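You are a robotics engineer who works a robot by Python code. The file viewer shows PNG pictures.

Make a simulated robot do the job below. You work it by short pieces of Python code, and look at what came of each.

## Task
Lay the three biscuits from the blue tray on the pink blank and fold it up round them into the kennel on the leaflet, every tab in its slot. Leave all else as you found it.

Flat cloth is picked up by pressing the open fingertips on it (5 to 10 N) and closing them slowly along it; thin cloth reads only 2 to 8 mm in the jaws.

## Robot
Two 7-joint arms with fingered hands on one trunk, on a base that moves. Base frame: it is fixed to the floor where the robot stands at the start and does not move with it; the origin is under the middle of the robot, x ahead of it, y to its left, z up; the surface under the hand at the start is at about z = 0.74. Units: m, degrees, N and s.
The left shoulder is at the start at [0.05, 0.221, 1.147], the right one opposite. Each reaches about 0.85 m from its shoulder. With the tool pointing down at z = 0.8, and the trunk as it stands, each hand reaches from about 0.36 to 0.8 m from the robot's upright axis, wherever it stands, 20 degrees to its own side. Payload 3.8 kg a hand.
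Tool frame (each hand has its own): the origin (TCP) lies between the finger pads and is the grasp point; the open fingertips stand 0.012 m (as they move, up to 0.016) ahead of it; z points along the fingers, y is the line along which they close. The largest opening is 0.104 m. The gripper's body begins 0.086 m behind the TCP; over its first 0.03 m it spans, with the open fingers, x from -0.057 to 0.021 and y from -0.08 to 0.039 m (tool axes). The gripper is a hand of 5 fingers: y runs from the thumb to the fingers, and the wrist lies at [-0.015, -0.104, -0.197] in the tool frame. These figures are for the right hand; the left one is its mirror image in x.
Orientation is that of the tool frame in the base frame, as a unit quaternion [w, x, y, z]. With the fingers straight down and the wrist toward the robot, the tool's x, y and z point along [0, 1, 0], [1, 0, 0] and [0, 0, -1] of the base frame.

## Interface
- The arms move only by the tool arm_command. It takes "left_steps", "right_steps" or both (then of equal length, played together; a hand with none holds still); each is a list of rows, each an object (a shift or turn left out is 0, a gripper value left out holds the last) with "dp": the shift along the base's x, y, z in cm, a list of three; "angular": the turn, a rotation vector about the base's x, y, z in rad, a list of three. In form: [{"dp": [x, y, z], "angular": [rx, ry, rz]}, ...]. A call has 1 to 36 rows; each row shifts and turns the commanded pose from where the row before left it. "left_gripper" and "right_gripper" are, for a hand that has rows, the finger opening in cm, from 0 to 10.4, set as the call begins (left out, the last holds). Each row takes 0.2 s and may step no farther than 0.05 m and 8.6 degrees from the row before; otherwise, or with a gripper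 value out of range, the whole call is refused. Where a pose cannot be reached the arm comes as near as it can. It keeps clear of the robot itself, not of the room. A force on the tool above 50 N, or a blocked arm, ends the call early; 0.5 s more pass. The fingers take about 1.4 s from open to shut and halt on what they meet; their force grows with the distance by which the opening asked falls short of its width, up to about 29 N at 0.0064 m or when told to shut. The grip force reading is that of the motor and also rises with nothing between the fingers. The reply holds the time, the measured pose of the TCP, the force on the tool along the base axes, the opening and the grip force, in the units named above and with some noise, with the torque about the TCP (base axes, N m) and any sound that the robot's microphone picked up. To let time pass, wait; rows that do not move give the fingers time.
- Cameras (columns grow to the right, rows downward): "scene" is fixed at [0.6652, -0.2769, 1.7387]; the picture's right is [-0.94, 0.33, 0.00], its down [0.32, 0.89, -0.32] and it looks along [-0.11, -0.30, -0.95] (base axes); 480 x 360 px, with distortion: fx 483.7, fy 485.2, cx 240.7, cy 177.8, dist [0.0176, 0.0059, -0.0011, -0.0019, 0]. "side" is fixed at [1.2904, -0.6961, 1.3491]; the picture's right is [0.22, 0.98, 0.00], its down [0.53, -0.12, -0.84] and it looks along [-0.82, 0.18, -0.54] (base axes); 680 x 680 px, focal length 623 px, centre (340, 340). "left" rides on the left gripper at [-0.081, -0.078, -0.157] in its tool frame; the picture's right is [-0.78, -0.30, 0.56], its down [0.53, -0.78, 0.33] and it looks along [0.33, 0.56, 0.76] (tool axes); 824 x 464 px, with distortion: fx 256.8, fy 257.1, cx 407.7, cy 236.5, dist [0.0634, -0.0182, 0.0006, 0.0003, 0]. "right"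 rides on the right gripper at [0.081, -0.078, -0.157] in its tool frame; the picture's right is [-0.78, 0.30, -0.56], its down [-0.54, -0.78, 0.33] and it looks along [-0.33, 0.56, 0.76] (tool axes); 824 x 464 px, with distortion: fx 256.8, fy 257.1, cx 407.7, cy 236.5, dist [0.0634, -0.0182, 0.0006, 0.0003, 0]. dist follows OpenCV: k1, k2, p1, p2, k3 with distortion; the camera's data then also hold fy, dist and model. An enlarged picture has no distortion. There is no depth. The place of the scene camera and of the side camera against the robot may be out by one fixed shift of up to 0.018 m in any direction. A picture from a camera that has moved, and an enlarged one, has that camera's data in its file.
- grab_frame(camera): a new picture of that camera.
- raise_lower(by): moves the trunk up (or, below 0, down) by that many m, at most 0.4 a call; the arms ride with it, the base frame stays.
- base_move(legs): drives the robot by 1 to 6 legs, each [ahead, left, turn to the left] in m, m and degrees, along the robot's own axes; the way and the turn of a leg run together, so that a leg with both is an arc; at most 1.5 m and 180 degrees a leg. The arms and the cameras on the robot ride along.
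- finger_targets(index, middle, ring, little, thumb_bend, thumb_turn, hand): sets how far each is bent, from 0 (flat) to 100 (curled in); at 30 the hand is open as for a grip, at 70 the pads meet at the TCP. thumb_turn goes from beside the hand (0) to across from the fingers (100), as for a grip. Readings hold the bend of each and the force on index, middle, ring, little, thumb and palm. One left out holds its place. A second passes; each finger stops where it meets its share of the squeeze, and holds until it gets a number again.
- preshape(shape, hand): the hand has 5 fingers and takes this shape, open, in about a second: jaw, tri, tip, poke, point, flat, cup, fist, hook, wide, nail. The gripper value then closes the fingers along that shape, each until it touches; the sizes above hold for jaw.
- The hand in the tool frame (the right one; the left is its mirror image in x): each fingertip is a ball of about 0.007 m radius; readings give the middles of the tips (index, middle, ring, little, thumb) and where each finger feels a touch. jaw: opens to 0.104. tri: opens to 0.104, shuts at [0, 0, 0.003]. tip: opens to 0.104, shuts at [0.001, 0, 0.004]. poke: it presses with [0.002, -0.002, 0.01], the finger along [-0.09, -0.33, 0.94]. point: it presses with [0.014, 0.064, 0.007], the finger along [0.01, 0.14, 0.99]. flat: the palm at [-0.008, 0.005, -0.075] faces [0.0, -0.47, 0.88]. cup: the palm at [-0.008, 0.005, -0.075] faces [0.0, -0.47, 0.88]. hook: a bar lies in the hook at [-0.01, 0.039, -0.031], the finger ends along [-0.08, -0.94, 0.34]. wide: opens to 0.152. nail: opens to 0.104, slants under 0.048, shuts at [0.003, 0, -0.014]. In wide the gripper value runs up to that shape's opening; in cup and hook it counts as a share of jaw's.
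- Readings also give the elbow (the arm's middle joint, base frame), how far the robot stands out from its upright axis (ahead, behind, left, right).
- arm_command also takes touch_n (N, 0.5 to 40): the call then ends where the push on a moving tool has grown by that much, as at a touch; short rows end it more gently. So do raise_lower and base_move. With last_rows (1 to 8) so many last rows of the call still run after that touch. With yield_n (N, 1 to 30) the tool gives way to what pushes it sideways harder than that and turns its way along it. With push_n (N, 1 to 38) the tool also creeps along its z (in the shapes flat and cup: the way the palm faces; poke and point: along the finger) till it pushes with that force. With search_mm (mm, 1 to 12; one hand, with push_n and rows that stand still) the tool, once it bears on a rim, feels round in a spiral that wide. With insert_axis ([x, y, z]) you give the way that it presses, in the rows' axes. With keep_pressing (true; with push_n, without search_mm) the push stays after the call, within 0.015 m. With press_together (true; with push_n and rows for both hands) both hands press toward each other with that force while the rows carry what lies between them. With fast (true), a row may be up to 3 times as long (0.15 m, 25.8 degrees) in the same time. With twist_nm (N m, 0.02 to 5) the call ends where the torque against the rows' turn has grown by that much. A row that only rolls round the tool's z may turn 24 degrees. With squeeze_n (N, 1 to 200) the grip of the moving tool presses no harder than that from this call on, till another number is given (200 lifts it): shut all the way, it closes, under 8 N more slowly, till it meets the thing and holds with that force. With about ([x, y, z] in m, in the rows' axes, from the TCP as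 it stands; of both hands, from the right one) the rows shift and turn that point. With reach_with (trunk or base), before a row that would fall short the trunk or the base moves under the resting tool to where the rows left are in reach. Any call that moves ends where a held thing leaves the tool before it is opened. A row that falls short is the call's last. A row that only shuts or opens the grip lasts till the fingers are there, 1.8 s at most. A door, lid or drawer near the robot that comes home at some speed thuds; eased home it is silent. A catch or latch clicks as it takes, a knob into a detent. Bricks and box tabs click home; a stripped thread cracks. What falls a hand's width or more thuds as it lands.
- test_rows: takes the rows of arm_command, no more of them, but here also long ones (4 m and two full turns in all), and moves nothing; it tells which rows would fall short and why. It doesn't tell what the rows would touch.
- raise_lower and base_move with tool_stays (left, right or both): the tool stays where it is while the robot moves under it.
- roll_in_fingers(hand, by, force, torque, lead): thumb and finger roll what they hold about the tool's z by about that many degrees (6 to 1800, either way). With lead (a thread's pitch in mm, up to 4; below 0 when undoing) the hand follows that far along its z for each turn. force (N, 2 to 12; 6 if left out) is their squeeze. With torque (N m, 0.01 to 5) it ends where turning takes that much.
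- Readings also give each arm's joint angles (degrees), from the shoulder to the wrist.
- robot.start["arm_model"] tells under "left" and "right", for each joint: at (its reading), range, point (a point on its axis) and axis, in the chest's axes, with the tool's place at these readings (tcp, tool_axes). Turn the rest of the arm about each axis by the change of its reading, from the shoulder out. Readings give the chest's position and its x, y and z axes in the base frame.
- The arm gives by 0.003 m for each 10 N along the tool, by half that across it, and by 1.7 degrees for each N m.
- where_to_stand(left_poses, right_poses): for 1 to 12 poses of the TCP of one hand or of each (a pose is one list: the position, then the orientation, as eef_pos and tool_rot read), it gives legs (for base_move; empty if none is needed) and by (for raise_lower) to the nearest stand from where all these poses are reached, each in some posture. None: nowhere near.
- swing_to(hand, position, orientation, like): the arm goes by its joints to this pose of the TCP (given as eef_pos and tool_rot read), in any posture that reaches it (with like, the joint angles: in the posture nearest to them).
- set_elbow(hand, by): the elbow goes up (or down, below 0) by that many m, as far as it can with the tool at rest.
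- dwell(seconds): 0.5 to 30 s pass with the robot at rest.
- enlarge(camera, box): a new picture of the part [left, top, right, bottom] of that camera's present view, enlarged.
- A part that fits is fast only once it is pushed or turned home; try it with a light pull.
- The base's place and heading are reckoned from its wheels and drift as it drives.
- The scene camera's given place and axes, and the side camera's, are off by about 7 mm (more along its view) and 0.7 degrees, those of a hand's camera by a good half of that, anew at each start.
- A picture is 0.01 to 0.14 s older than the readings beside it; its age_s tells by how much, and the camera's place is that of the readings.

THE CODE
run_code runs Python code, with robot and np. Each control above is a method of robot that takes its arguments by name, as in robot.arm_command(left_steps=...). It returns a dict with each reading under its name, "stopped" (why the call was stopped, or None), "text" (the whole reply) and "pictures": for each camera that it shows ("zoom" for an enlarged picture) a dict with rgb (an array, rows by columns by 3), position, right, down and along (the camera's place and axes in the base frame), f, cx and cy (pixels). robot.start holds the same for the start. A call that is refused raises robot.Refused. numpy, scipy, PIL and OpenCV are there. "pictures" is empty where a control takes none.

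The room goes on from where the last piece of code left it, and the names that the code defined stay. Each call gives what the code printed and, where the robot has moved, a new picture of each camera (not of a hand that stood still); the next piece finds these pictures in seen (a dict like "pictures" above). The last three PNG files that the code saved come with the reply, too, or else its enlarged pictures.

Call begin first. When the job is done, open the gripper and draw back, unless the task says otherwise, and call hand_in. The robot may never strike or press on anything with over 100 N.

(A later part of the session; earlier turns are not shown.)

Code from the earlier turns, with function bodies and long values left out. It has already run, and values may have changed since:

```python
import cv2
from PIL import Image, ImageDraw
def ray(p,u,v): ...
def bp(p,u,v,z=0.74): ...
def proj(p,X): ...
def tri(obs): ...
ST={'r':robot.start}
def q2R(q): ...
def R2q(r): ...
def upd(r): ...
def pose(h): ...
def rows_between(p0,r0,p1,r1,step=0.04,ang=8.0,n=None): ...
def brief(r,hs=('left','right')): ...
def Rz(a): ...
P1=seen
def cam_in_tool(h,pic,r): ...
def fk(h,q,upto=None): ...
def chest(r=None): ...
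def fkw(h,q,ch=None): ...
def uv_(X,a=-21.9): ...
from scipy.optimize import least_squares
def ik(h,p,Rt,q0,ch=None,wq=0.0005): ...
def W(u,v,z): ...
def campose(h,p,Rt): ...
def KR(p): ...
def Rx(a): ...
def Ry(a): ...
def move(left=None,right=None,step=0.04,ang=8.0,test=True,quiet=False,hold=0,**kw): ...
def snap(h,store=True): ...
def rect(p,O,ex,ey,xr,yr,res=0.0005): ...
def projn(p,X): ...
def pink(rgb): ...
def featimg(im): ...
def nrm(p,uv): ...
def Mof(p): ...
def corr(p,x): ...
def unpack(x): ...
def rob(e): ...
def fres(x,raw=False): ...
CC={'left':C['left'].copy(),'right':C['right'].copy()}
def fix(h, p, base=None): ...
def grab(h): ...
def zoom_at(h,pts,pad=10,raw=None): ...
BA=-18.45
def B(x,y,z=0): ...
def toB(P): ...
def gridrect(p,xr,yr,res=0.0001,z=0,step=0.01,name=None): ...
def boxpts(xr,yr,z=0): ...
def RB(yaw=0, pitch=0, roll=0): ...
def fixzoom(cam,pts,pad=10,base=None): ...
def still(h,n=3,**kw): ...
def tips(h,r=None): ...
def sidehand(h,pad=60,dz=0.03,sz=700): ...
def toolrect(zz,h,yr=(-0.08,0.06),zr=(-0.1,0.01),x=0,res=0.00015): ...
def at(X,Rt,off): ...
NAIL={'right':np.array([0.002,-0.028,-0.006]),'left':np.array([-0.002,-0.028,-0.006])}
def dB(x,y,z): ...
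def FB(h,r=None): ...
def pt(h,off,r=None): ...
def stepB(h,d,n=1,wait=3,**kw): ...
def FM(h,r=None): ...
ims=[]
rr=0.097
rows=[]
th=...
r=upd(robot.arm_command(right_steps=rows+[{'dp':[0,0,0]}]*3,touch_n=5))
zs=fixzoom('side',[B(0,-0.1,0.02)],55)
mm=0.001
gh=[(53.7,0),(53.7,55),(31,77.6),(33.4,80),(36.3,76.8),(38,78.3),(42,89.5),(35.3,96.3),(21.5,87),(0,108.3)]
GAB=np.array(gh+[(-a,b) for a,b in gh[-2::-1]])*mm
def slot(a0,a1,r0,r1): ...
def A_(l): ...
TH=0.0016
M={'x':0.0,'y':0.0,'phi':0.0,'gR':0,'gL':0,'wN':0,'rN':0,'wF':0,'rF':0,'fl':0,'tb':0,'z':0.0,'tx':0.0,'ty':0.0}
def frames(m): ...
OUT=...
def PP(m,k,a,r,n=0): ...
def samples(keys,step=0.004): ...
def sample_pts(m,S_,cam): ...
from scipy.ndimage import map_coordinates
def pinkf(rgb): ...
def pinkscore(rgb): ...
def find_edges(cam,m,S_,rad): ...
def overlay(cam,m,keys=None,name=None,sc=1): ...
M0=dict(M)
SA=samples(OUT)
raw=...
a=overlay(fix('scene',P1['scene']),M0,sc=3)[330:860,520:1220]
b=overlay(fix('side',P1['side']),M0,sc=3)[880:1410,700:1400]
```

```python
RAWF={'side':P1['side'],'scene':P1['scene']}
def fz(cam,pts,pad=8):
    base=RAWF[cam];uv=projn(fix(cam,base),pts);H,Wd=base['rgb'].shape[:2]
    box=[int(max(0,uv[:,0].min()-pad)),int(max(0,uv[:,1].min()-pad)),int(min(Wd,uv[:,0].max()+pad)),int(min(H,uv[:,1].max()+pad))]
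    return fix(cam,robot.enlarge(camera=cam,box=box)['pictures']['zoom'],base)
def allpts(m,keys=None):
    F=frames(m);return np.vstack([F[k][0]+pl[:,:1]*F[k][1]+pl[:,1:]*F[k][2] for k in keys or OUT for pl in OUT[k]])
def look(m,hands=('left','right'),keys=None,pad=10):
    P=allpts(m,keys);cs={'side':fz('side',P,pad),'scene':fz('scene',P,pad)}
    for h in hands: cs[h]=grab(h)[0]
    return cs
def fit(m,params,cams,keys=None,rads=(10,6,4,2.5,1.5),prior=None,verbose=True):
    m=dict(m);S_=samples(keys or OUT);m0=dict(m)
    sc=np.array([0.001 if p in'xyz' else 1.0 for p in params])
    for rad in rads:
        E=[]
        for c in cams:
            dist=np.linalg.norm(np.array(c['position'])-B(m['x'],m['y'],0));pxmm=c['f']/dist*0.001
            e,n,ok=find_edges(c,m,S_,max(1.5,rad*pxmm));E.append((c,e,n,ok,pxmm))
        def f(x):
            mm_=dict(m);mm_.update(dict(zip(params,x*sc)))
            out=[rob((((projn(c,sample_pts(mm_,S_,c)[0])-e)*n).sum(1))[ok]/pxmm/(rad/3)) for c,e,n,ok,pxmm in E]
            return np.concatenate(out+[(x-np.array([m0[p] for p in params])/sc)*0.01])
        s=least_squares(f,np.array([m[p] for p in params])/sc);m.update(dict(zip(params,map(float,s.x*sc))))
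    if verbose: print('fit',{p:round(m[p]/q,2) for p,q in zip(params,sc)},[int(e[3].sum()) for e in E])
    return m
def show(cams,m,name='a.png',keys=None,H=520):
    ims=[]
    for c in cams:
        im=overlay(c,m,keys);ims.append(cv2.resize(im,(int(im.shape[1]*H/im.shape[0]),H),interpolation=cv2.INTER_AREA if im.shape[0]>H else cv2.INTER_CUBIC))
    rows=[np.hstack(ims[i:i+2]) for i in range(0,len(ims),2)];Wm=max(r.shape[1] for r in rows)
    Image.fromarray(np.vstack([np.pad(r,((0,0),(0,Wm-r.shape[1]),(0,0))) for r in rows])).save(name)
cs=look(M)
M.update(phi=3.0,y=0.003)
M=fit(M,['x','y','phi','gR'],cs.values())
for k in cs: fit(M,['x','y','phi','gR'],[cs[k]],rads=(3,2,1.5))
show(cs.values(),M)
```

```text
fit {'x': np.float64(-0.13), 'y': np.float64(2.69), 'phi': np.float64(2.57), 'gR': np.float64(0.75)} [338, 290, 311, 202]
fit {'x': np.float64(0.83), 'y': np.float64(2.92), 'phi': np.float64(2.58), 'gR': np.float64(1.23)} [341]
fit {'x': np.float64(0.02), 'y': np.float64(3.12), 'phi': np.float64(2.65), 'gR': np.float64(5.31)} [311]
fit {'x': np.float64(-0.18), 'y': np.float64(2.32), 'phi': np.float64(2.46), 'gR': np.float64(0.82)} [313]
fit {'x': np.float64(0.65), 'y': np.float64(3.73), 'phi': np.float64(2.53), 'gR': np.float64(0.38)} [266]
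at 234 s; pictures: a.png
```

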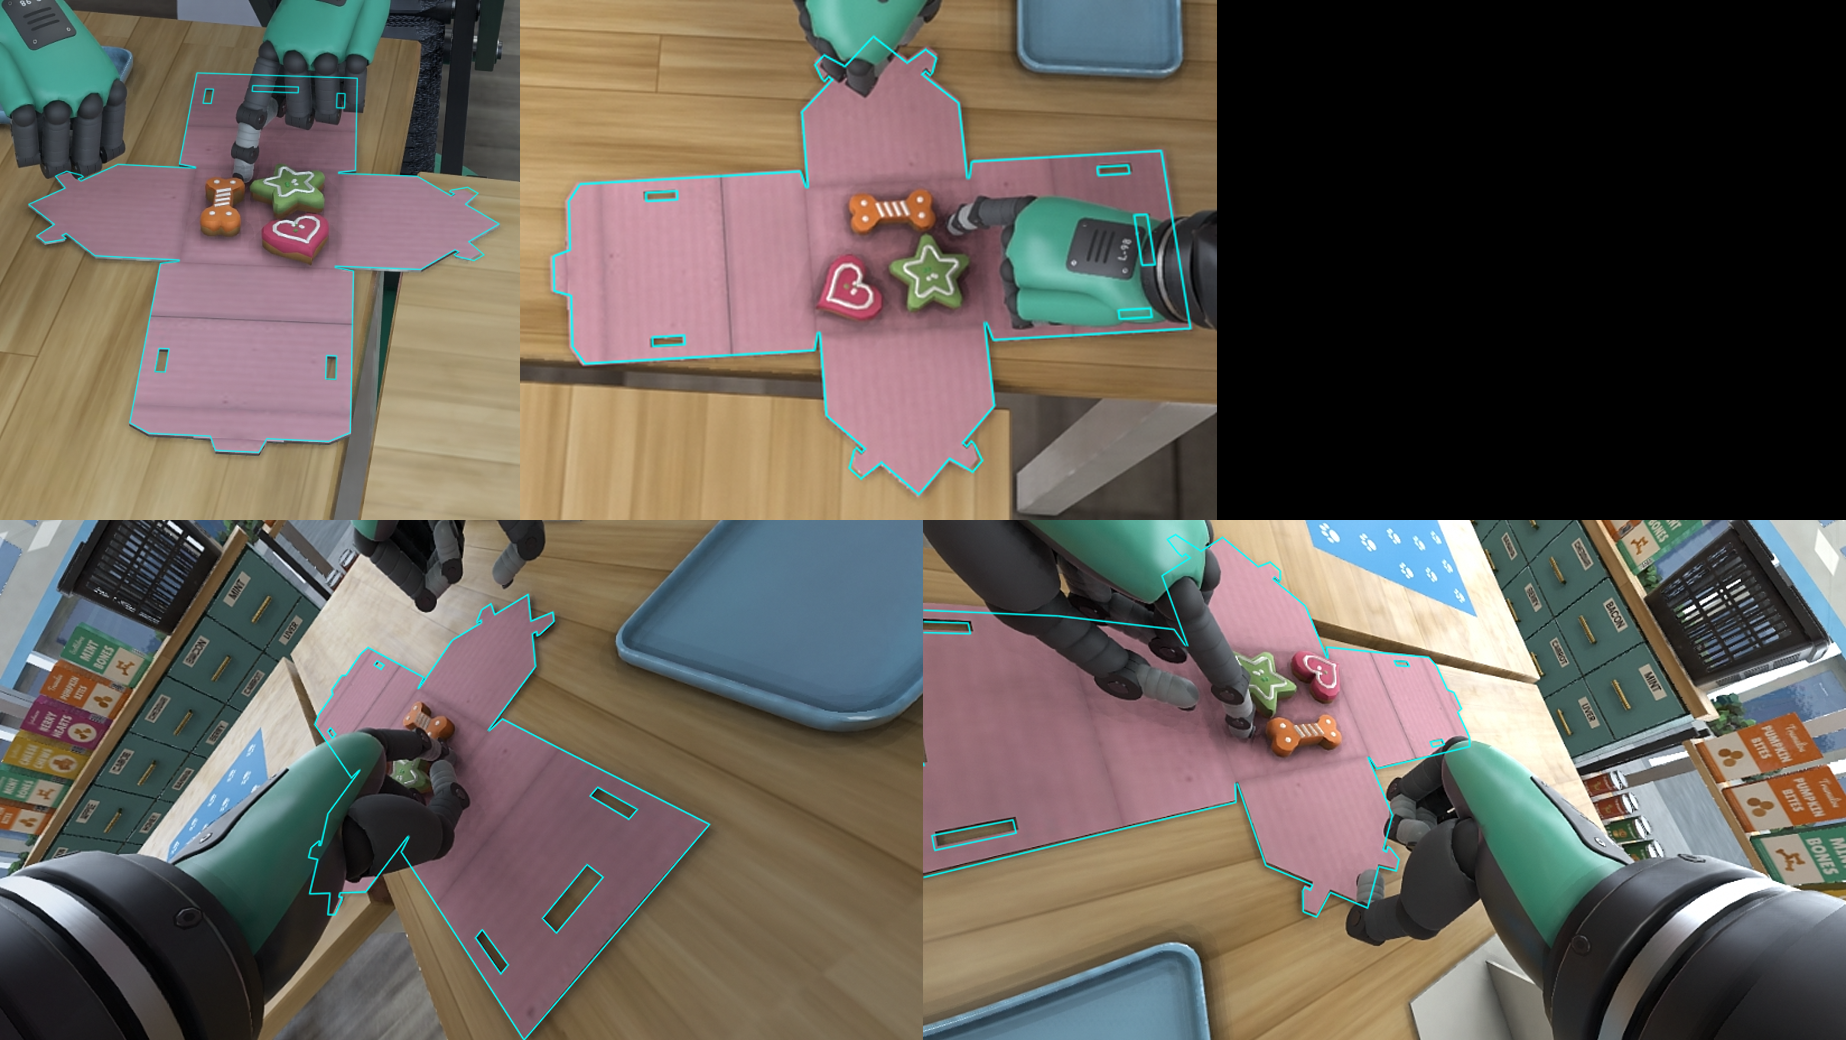

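```python
def Lw(x,y,z=0,m=None):
    m=m or M;return B(m['x'],m['y'],0)+Rz(BA+m['phi']).apply([x,y,z])
def toL(P,m=None):
    m=m or M;return Rz(-BA-m['phi']).apply(np.array(P)-B(m['x'],m['y'],0))
def RL(yaw=0,pitch=0,roll=0): return RB(yaw+M['phi'],pitch,roll)
def dL(x,y,z): return [float(a) for a in Rz(BA+M['phi']).apply([x,y,z])*100]
def ptL(h,off,r=None):
    r=r or ST['r'];return toL(np.array(r[h+'_eef_pos'])+q2R(r[h+'_tool_rot']).apply(off))
def FL(h,r=None):
    r=r or ST['r'];return Rz(-BA-M['phi']).apply(r.get(h+'_mean force',r[h+'_force']))
def stepL(h,d,n=1,wait=3,**kw):
    return upd(robot.arm_command(**{h+'_steps':[{'dp':dL(*(np.array(d)/n))}]*n+[{'dp':[0,0,0]}]*wait},**kw))
NAIL={'right':np.array([0.002,-0.026,-0.0065]),'left':np.array([-0.002,-0.026,-0.0065])}
Rn=RL(80,-5,-6)
r=move(right=at(Lw(-0.023,-0.150,0.025),Rn,NAIL['right']),hold=1)
r=move(right=at(Lw(-0.023,-0.150,0.005),Rn,NAIL['right']),step=0.005,hold=2);print(ptL('right',NAIL['right'])*1000)
r=upd(robot.arm_command(right_steps=[{'dp':[0,0,-0.07]}]*16,touch_n=1.8));r=still('right');print(r['stopped'],ptL('right',NAIL['right'])*1000,FL('right'),r.get('right_touch'))
pl,raw=grab('left');Image.fromarray(zoom_at('left',[Lw(-0.02,-0.145,0.005)],35,raw)['rgb']).save('b.png')
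pr,raw=grab('right');Image.fromarray(zoom_at('right',[Lw(-0.02,-0.145,0.005)],45,raw)['rgb']).save('a.png')
```

```text
t=235.3 stopped=None
 right: p=[0.4206, -0.6301, 0.7593] q=[0.046, 0.222, 0.973, -0.053] F=[-0.3, -0.5, -0.2] w=0.029 ff=[0.1, 0.0, 0.0, 0.0, 0.1, 0.1] J=[60.5, 31.7, -56.0, 64.6, 84.1, -67.0, -69.6]
  >> right joints allow a turn about the tool's z of: [200.0, -40.0]
t=236.8 stopped=None
 right: p=[0.4159, -0.6292, 0.7368] q=[0.04, 0.222, 0.973, -0.058] F=[-0.6, 0.4, -0.1] w=0.029 ff=[0.0, 0.0, 0.0, 0.0, 0.0, 0.0] J=[59.1, 30.6, -56.4, 62.6, 83.4, -65.7, -70.9]
  >> right joints allow a turn about the tool's z of: [200.0, -40.0]
[ -24.9877 -151.0136    3.4989]
None [ -25.1395 -151.5766   -2.7011] [-0.0041  0.0508  0.09  ] None
at 241 s; pictures: scene, right, side, b.png, a.png
```

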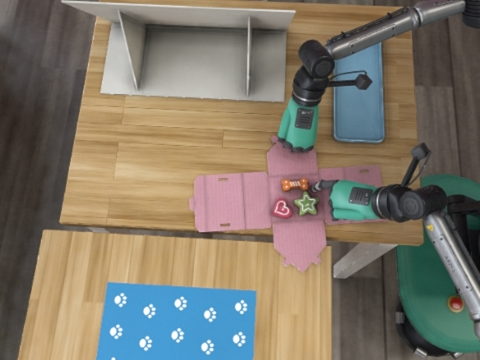

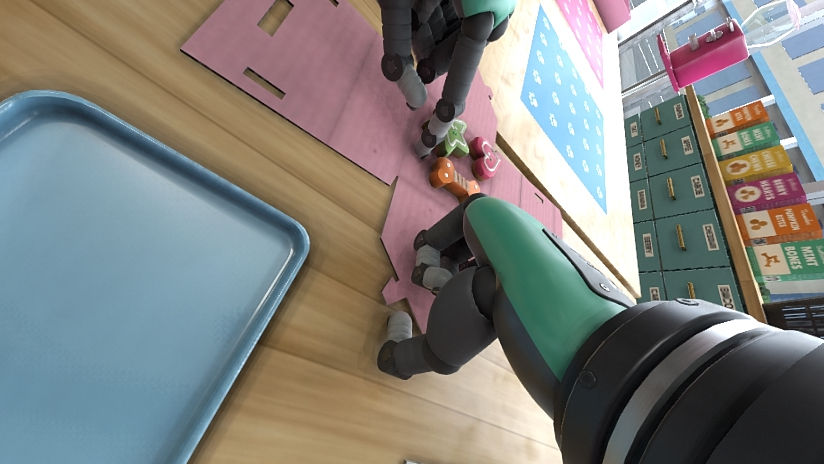

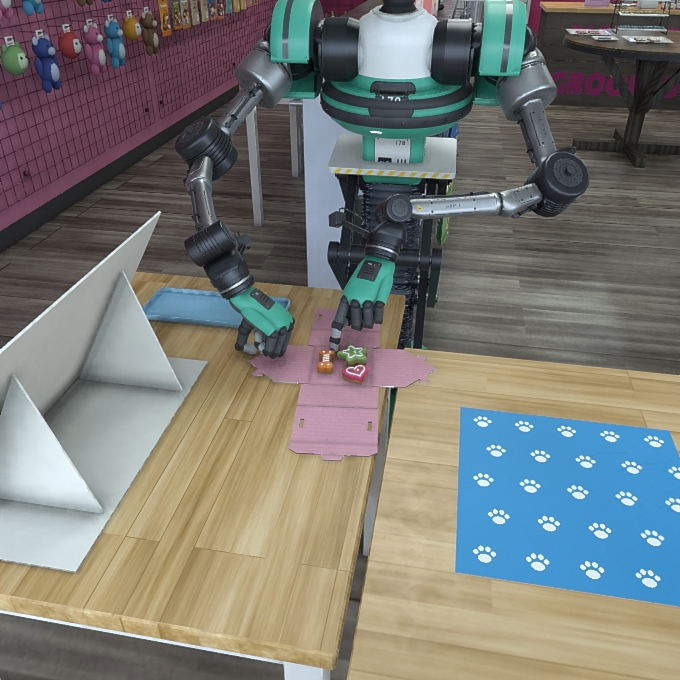

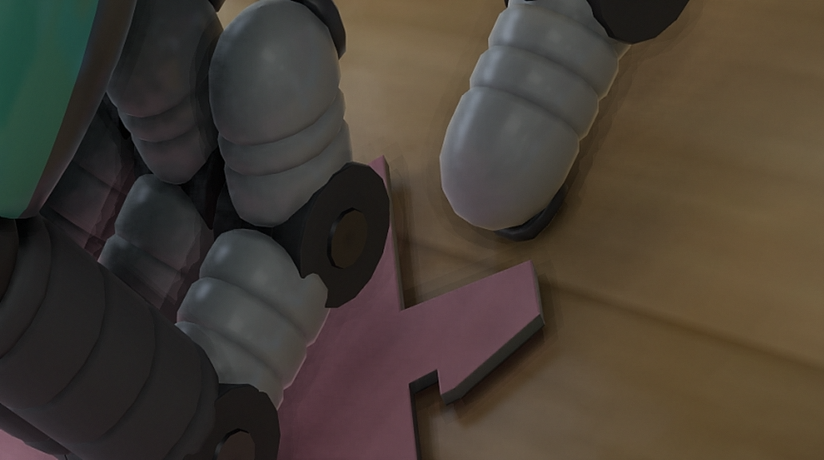

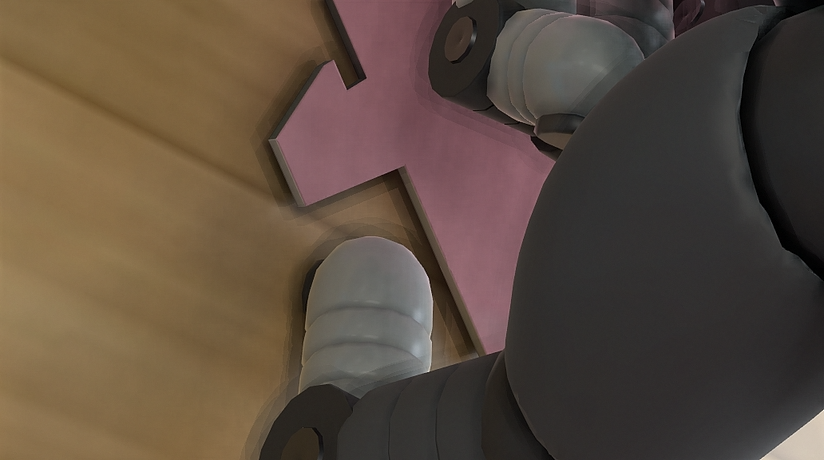

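```python
for i in range(6):
    r=stepL('right',(0.0004,0.0,-0.0007))
    F=FL('right');print(i,r['right_eef_pos'],ptL('right',NAIL['right'])*1000,F,r.get('right_touch',[0]*5)[-1],r['chest position'],FL('left'))
    if F[2]>1: break
```

```text
0 [0.4162, -0.6284, 0.7304] [ -24.921  -150.1441   -2.8532] [-0.6184 -0.2383  1.89  ] [-0.0022, -0.0257, -0.0062] [-0.0676, -0.2771, 1.153] [0.4211 0.7124 8.22  ]
at 242 s; pictures: scene, side
```

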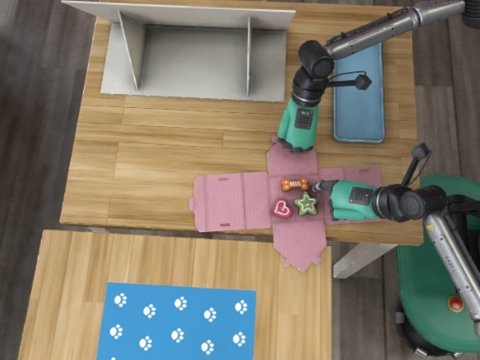

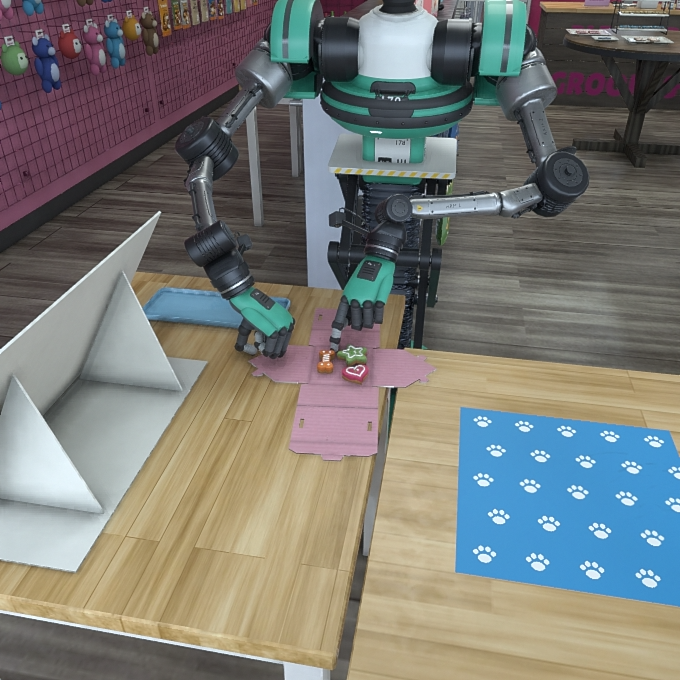

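```python
NAIL={'right':np.array([-0.002,-0.026,-0.0065]),'left':np.array([0.002,-0.026,-0.0065])}
r=stepL('right',(0.0,0.006,0.0),n=4)
for i in range(14):
    F=FL('right');print(i,ptL('right',NAIL['right'])*1000,F,r.get('right_touch',[0]*5)[-1],FL('left'))
    if -F[1]>4.5: break
    r=stepL('right',(-0.0001,0.001,-0.0001 if F[2]<1 else 0))
pl,raw=grab('left');Image.fromarray(zoom_at('left',[Lw(-0.02,-0.14,0.005)],35,raw)['rgb']).save('b.png')
pr,raw=grab('right');Image.fromarray(zoom_at('right',[Lw(-0.02,-0.14,0.005)],45,raw)['rgb']).save('a.png')
```

```text
0 [ -20.3835 -144.9293   -2.0871] [ 0.0124 -0.0069 -0.11  ] 0 [1.3146 0.0205 7.65  ]
1 [ -20.7298 -144.8006   -2.2375] [ 0.2523 -0.3753  1.66  ] [-0.0028, -0.0266, -0.0061] [0.8549 0.4303 8.53  ]
2 [ -20.1643 -142.7683   -1.9375] [ 0.0254 -0.6374  2.67  ] [-0.0015, -0.0257, -0.0057] [0.5996 0.5968 7.94  ]
3 [ -21.9072 -141.3927   -1.6375] [ 0.1198 -0.9328  2.71  ] [-0.0024, -0.0255, -0.007] [0.0308 0.5494 8.01  ]
4 [ -22.0034 -141.4201   -2.1375] [ 0.8138 -1.8374  2.54  ] [0.0005, -0.0262, -0.0071] [0.3401 0.7414 8.62  ]
5 [ -22.2091 -141.0627   -2.0375] [ 0.7965 -2.5805  2.75  ] [-0.0001, -0.0275, -0.006] [0.8249 0.6089 7.91  ]
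6 [ -23.2944 -141.2676   -1.6375] [ 0.6186 -3.2342  2.92  ] [0.0013, -0.027, -0.0083] [0.1053 0.7993 8.5   ]
7 [ -22.923  -140.746    -1.4375] [ 0.2515 -3.5153  1.76  ] [0.0027, -0.0278, -0.0083] [0.3656 1.3828 8.47  ]
8 [ -22.8807 -139.7983   -1.0375] [ 0.6827 -4.8482  1.65  ] [0.0028, -0.0285, -0.0074] [0.2186 1.4242 8.25  ]
at 251 s; pictures: scene, right, left, side, b.png, a.png
```

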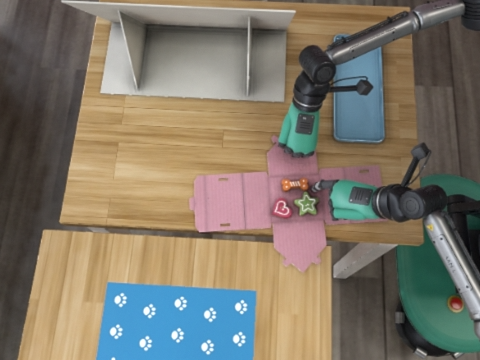

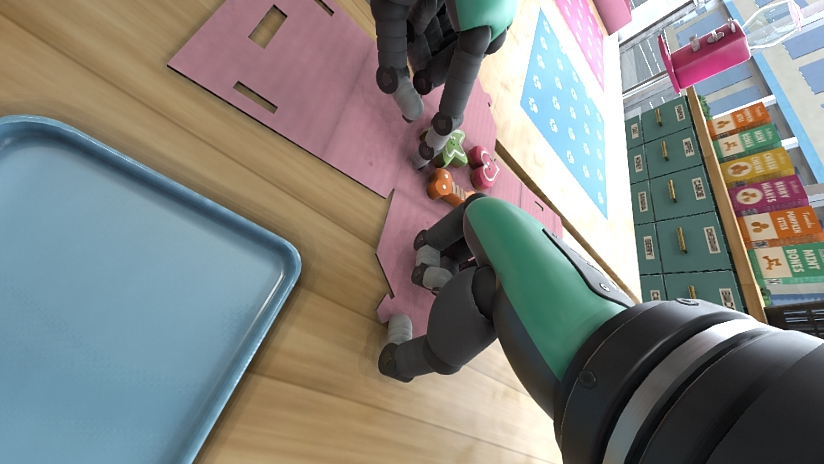

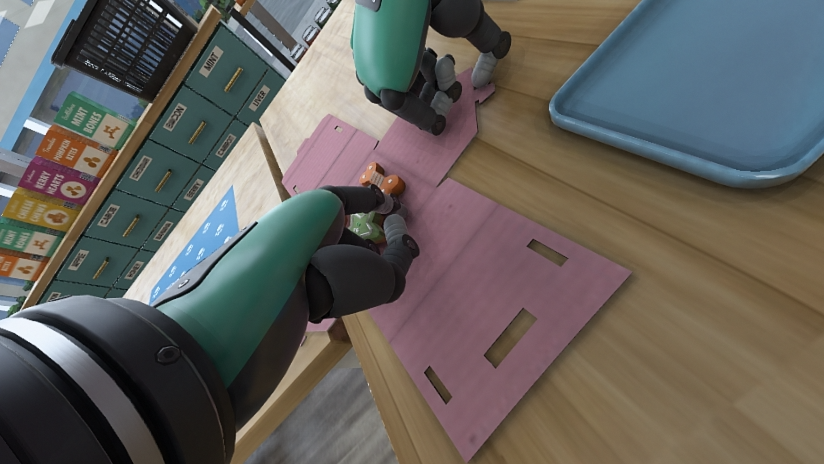

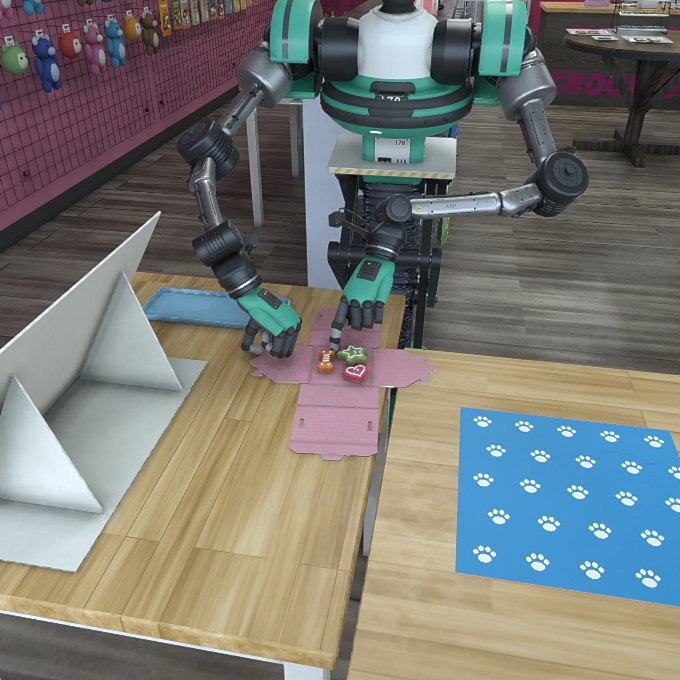

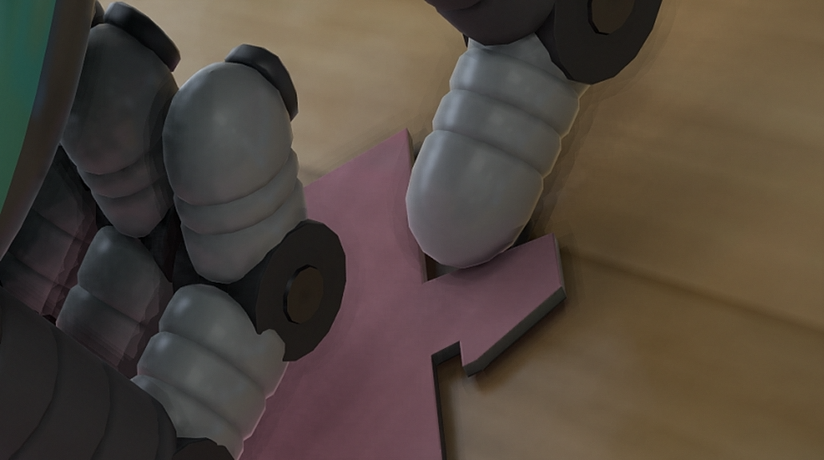

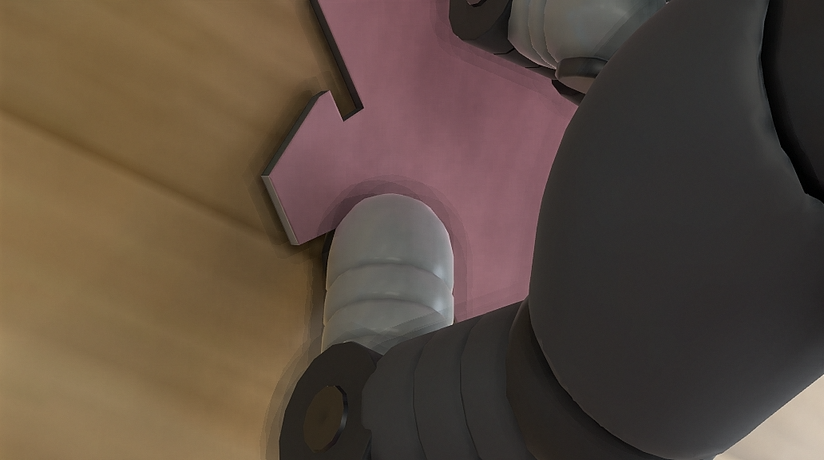

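```python
def arc_d(rr,t1,t2,sgn=1):
    t1,t2=np.radians([t1,t2]);return np.array([0,sgn*rr*(np.cos(t1)-np.cos(t2)),rr*(np.sin(t2)-np.sin(t1))])
th=0.0
for dth in [1,1,1,2,2,3,3,3,4,4]:
    r=stepL('right',arc_d(0.09,th,th+dth),n=2);th+=dth
    p=ptL('right',NAIL['right']);F=FL('right');ang=np.arctan2(p[2]+0.002,-p[1]-0.05)
    Fr=-F[1]*np.cos(ang)+F[2]*np.sin(ang);Ft=-(F[1]*np.sin(ang)+F[2]*np.cos(ang))
    print(th,p*1000,F,'Fr %.2f Ft %.2f'%(Fr,Ft),r.get('right_touch',[0]*5)[-1])
    if Fr<0.3 and abs(Ft)<0.15: break
    if Fr>7: break
pl,raw=grab('left');Image.fromarray(zoom_at('left',[Lw(-0.02,-0.13,0.02)],60,raw)['rgb']).save('b.png')
Image.fromarray(fz('side',[Lw(0,-0.1,0.02)],55)['rgb']).save('a.png')
```

```text
1.0 [ -23.2757 -139.5141   -0.5871] [ 1.3233 -4.3957  0.19  ] Fr 4.40 Ft -0.12 [0.005, -0.029, -0.0074]
2.0 [ -22.7948 -139.3772    0.8129] [ 0.432 -4.223 -0.38 ] Fr 4.21 Ft 0.51 [0.005, -0.0286, -0.0072]
3.0 [ -22.4093 -138.5398    2.4129] [ 1.563  -4.9825  0.08  ] Fr 4.98 Ft 0.17 [0.005, -0.0292, -0.0079]
5.0 [ -22.1895 -138.5812    4.8129] [ 0.7485 -3.7274  0.47  ] Fr 3.75 Ft -0.18 [0.0054, -0.0288, -0.008]
7.0 [ -21.7227 -138.7603    7.0129] [-0.0457 -3.9326  0.21  ] Fr 3.93 Ft 0.19 [0.0062, -0.0289, -0.0082]
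10.0 [ -21.1995 -137.6758   12.6129] [ 0.643  -3.5391  0.1   ] Fr 3.51 Ft 0.48 [0.0062, -0.0296, -0.0085]
13.0 [ -20.9649 -136.6733   17.6129] [ 0.6633 -2.5873  0.28  ] Fr 2.59 Ft 0.30 [0.006, -0.0279, -0.0085]
16.0 [ -21.8766 -135.1814   22.2071] [ 0.9605 -3.376   0.2   ] Fr 3.30 Ft 0.73 [0.0057, -0.0279, -0.0082]
20.0 [ -22.2182 -133.6151   27.9071] [ 0.1222 -2.5125  0.27  ] Fr 2.46 Ft 0.59 [0.0058, -0.0276, -0.0078]
24.0 [ -21.0491 -132.2428   35.2071] [ 0.2865 -4.15    0.93  ] Fr 4.16 Ft 0.86 [0.0054, -0.028, -0.0084]
at 263 s; pictures: scene, right, left, side, b.png, a.png
```

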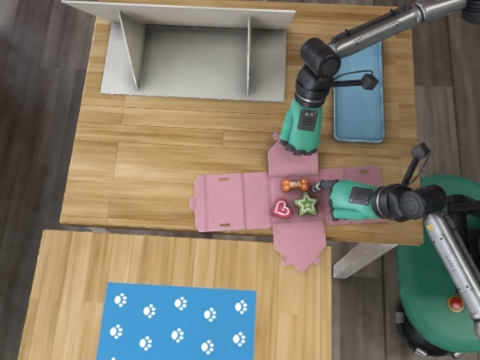

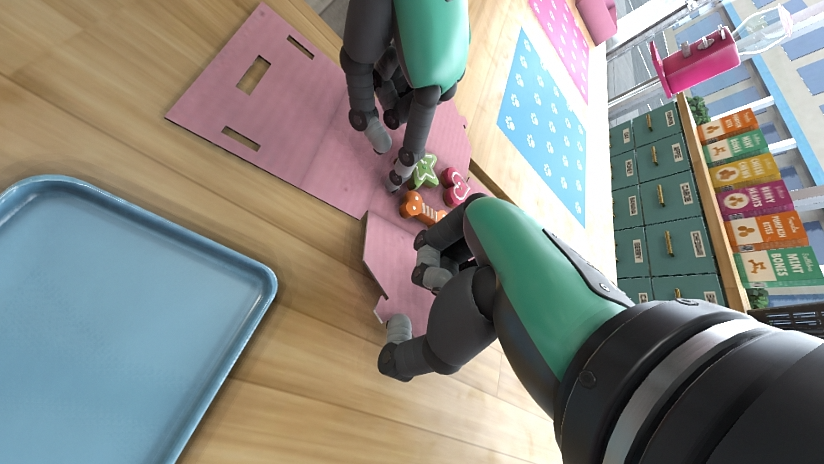

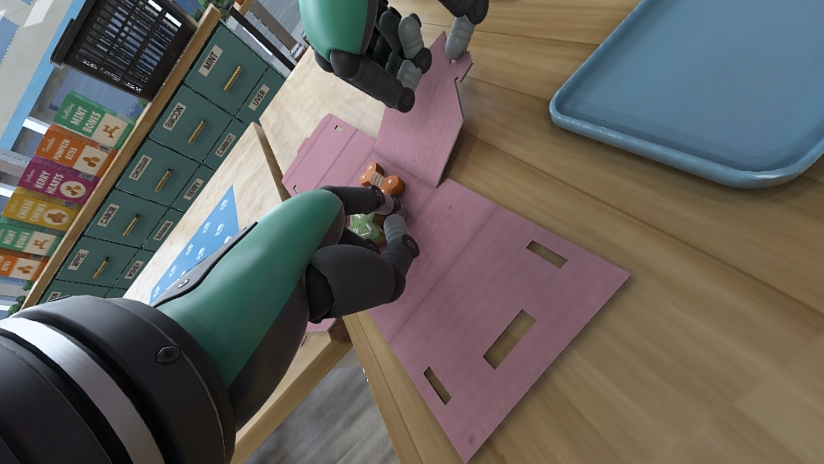

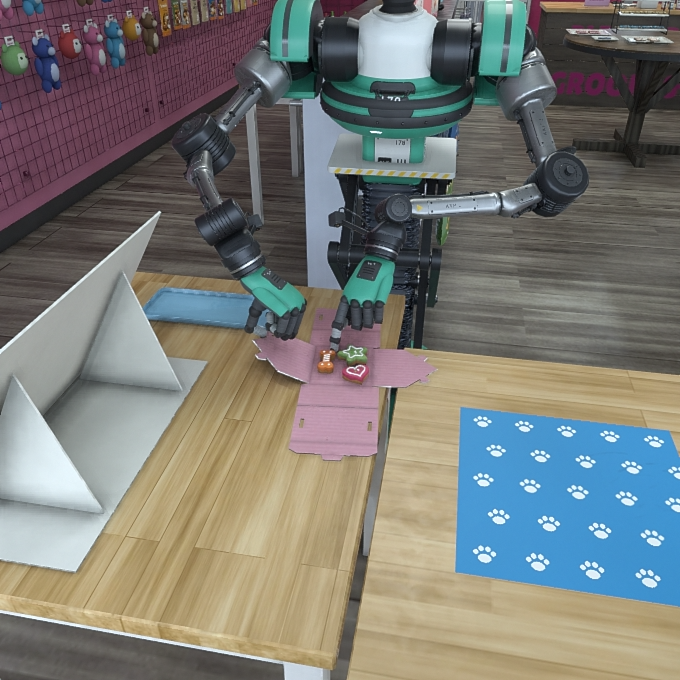

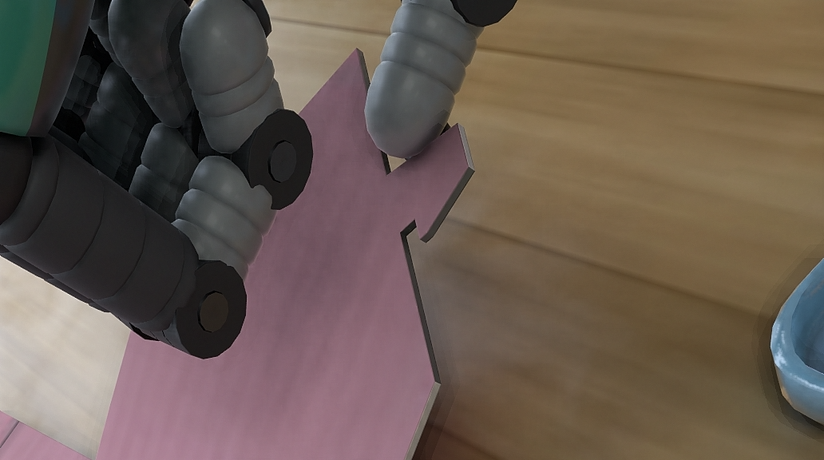

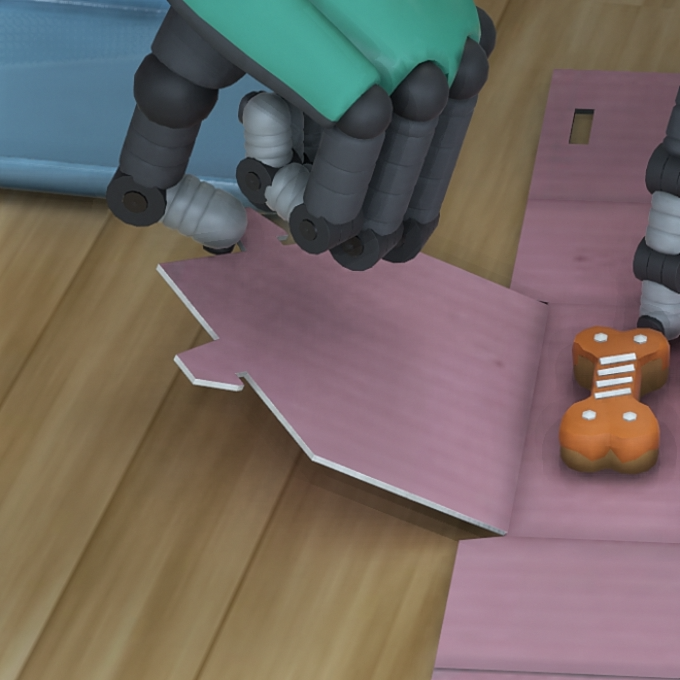

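```python
def gable_log(h,sgn,r):
    p=ptL(h,NAIL[h]);F=FL(h);ang=np.arctan2(p[2]+0.002,-sgn*p[1]-0.05)
    Fr=-sgn*F[1]*np.cos(ang)+F[2]*np.sin(ang);Ft=-(sgn*F[1]*np.sin(ang)+F[2]*np.cos(ang))
    print('ang %.1f'%np.degrees(ang),np.round(p*1000,1),np.round(F,1),'Fr %.2f Ft %.2f'%(Fr,Ft),r.get(h+'_touch',[0]*5)[-1]);return ang,Fr,Ft
for dth in [4,4,4,4,5,5]:
    r=stepL('right',arc_d(0.09,th,th+dth),n=2);th+=dth
    ang,Fr,Ft=gable_log('right',1,r)
    if Fr>6.5: break
M['gR']=th
cs=look(M,keys=['gR','wF','gL']);M=fit(M,['gR'],[cs['side'],cs['left']],keys=['gR']);M=fit(M,['x','y','phi','gR'],cs.values(),rads=(3,2,1.5))
show(cs.values(),M)
```

```text
ang 27.8 [ -20.9 -128.1   39.2] [-0.3 -3.5  1. ] Fr 3.54 Ft 0.73 [0.0062, -0.028, -0.009]
ang 31.3 [ -20.7 -124.4   43.3] [ 0.4 -3.1  1. ] Fr 3.19 Ft 0.78 [0.006, -0.0277, -0.0092]
ang 36.0 [ -22.2 -121.6   49.9] [ 0.7 -3.   0.9] Fr 2.97 Ft 1.02 [0.0056, -0.028, -0.0095]
ang 40.5 [ -20.9 -117.8   55.9] [ 1.  -1.6  0.8] Fr 1.72 Ft 0.44 [0.0054, -0.0275, -0.0084]
ang 46.0 [ -22.5 -111.9   62.2] [ 1.2 -2.   0.8] Fr 1.98 Ft 0.83 [0.0054, -0.0267, -0.0086]
ang 51.0 [ -20.8 -105.4   66.4] [ 0.4 -1.6  1. ] Fr 1.79 Ft 0.58 [0.0063, -0.027, -0.0093]
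fit {'gR': np.float64(51.14)} [62, 58]
fit {'x': np.float64(-0.69), 'y': np.float64(3.41), 'phi': np.float64(2.23), 'gR': np.float64(50.73)} [307, 271, 302, 201]
at 270 s; pictures: scene, right, left, side, a.png
```

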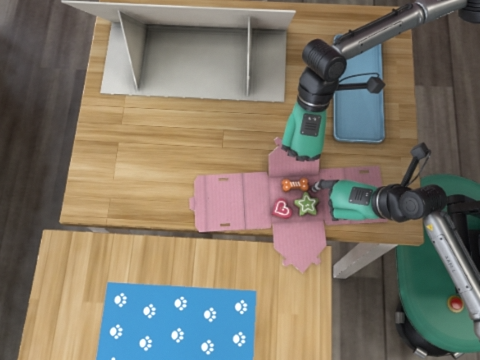

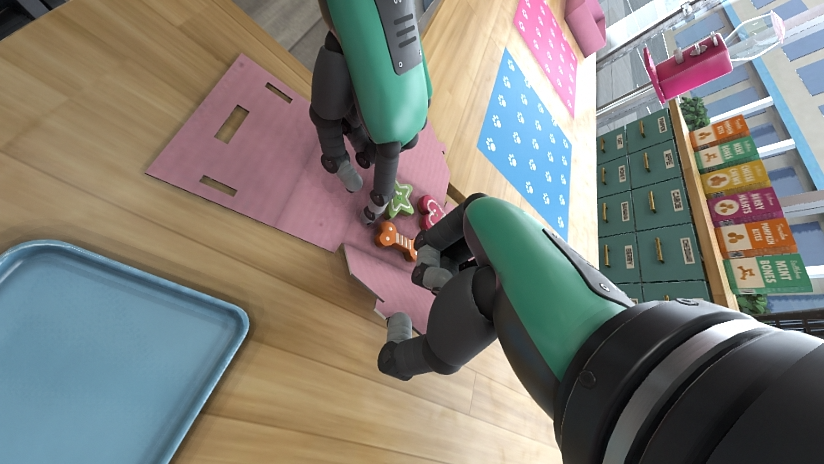

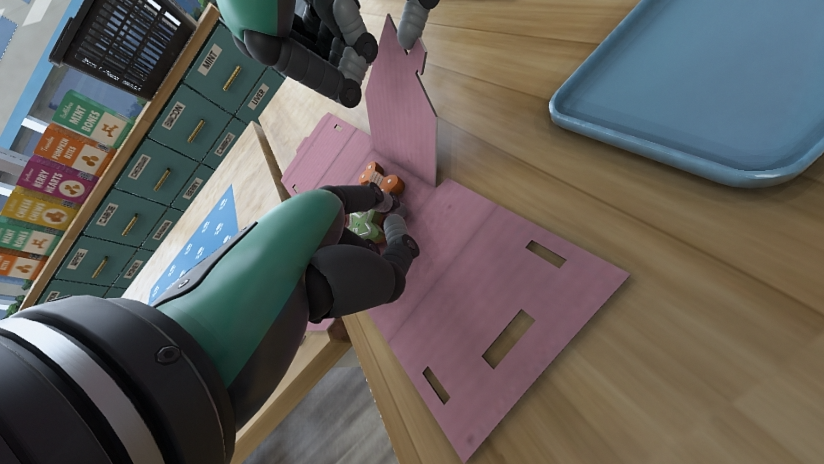

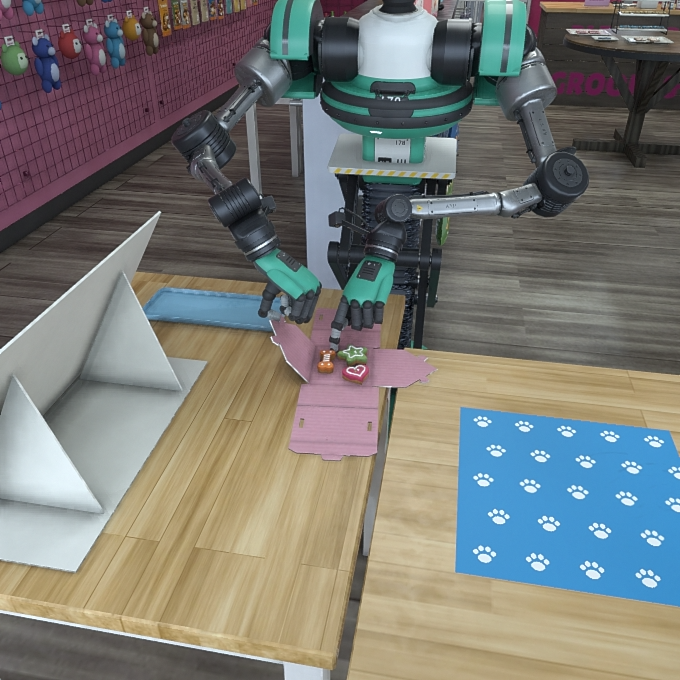

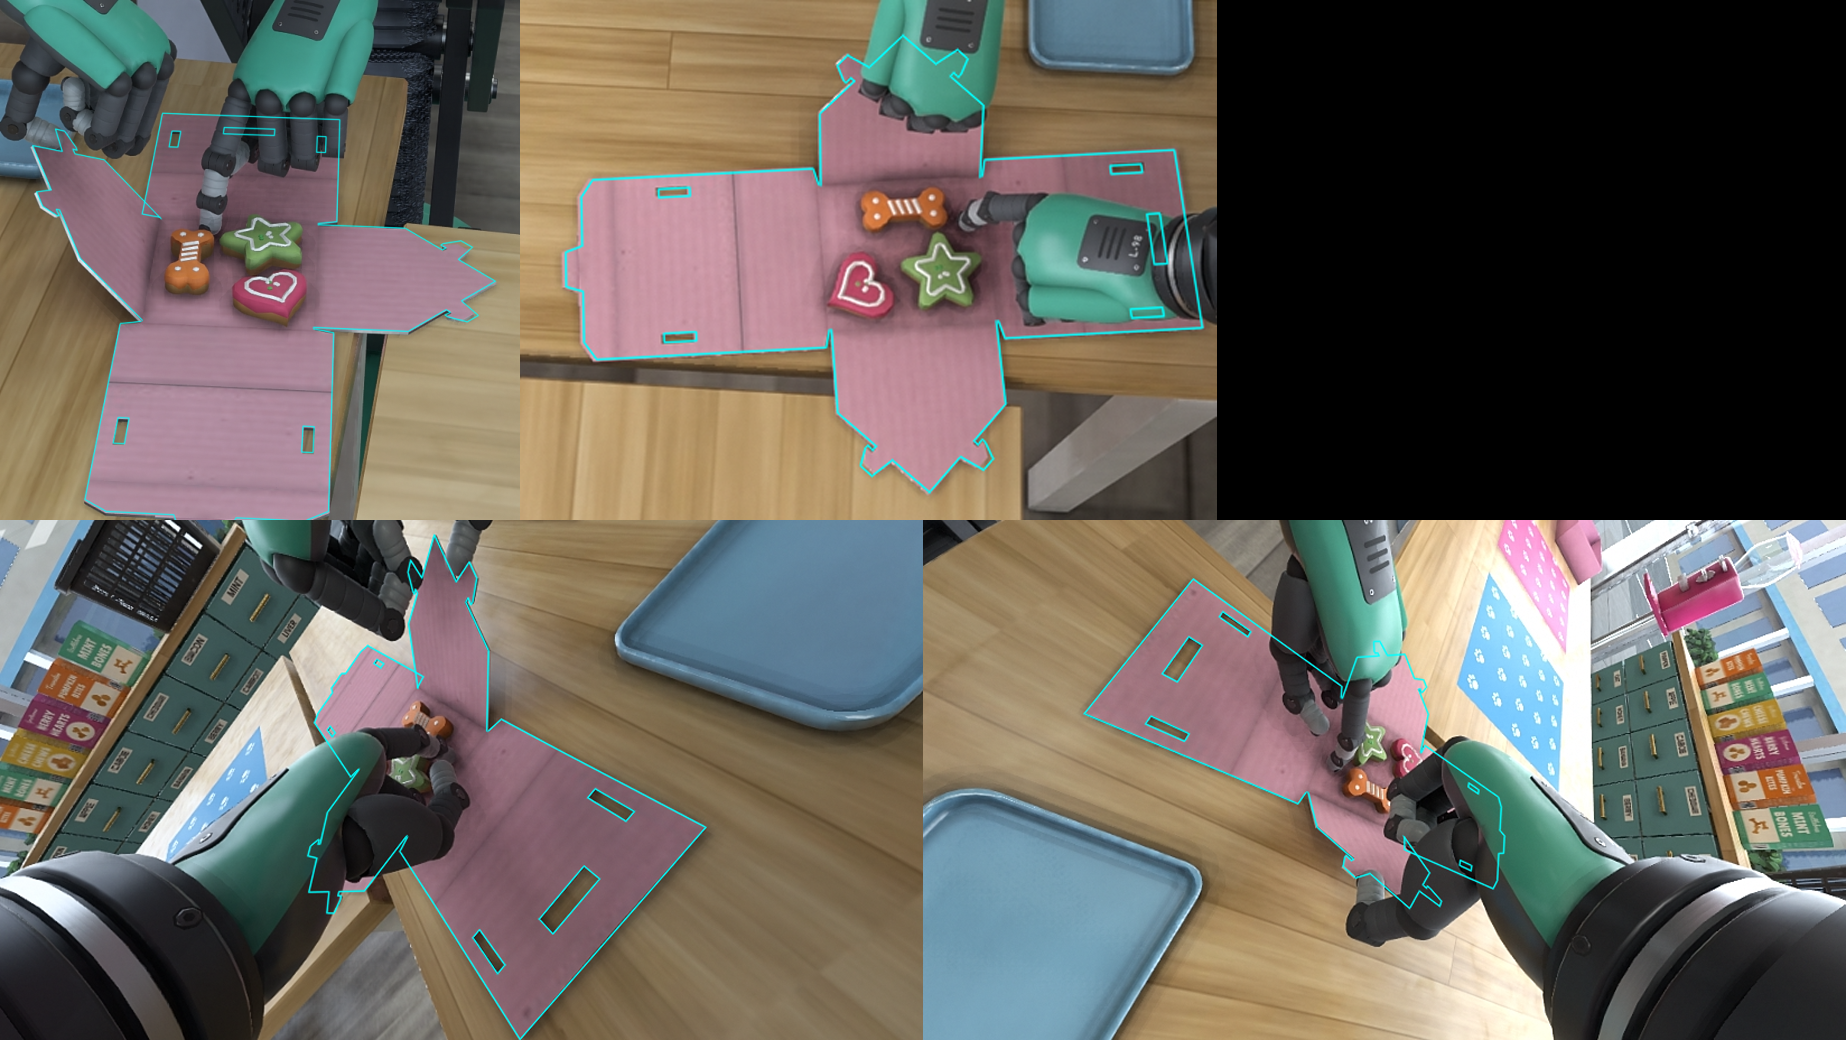

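```python
r=stepL('right',arc_d(0.09,51,42)+np.array([0,-0.0008,0.0008]),n=3);gable_log('right',1,r)
r=stepL('right',np.array([-0.002,-0.016,0.014]),n=4);gable_log('right',1,r)
def gfit(k,cams=None,scan=None):
    global M
    cams=cams or [fz('side',allpts(M,[k]),25)]
    if scan is not None:
        best=[]
        S_=samples([k])
        for a in scan:
            m=dict(M);m[k]=a;sc=0
            for c in cams:
                pxmm=c['f']/np.linalg.norm(np.array(c['position'])-B(m['x'],m['y'],0))*0.001
                sc+=find_edges(c,m,S_,max(1.5,2*pxmm))[2].sum()
            best.append(sc)
        M[k]=float(scan[int(np.argmax(best))])
    M=fit(M,[k],cams,keys=[k],rads=(3,2,1.5));return cams
c=gfit('gR',[fz('side',[Lw(0,-0.1,0.04)],60),grab('left')[0]],np.arange(0,55,1.5))
for w in (3,10):
    r=upd(robot.dwell(seconds=w));c=gfit('gR',[fz('side',[Lw(0,-0.1,0.04)],60),grab('left')[0]])
show(c,M)
```

```text
ang 41.3 [ -20.9 -117.6   57.4] [ 0.7 -0.7 -0.1] Fr 0.46 Ft 0.51 [0.0056, -0.0269, -0.0093]
ang 42.0 [ -20.8 -133.    72.7] [0.2 0.2 0.2] Fr -0.03 Ft -0.33 0
fit {'gR': np.float64(27.5)} [69, 68]
fit {'gR': np.float64(27.59)} [69, 68]
fit {'gR': np.float64(27.53)} [69, 67]
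at 286 s; pictures: scene, right, left, side, a.png
```

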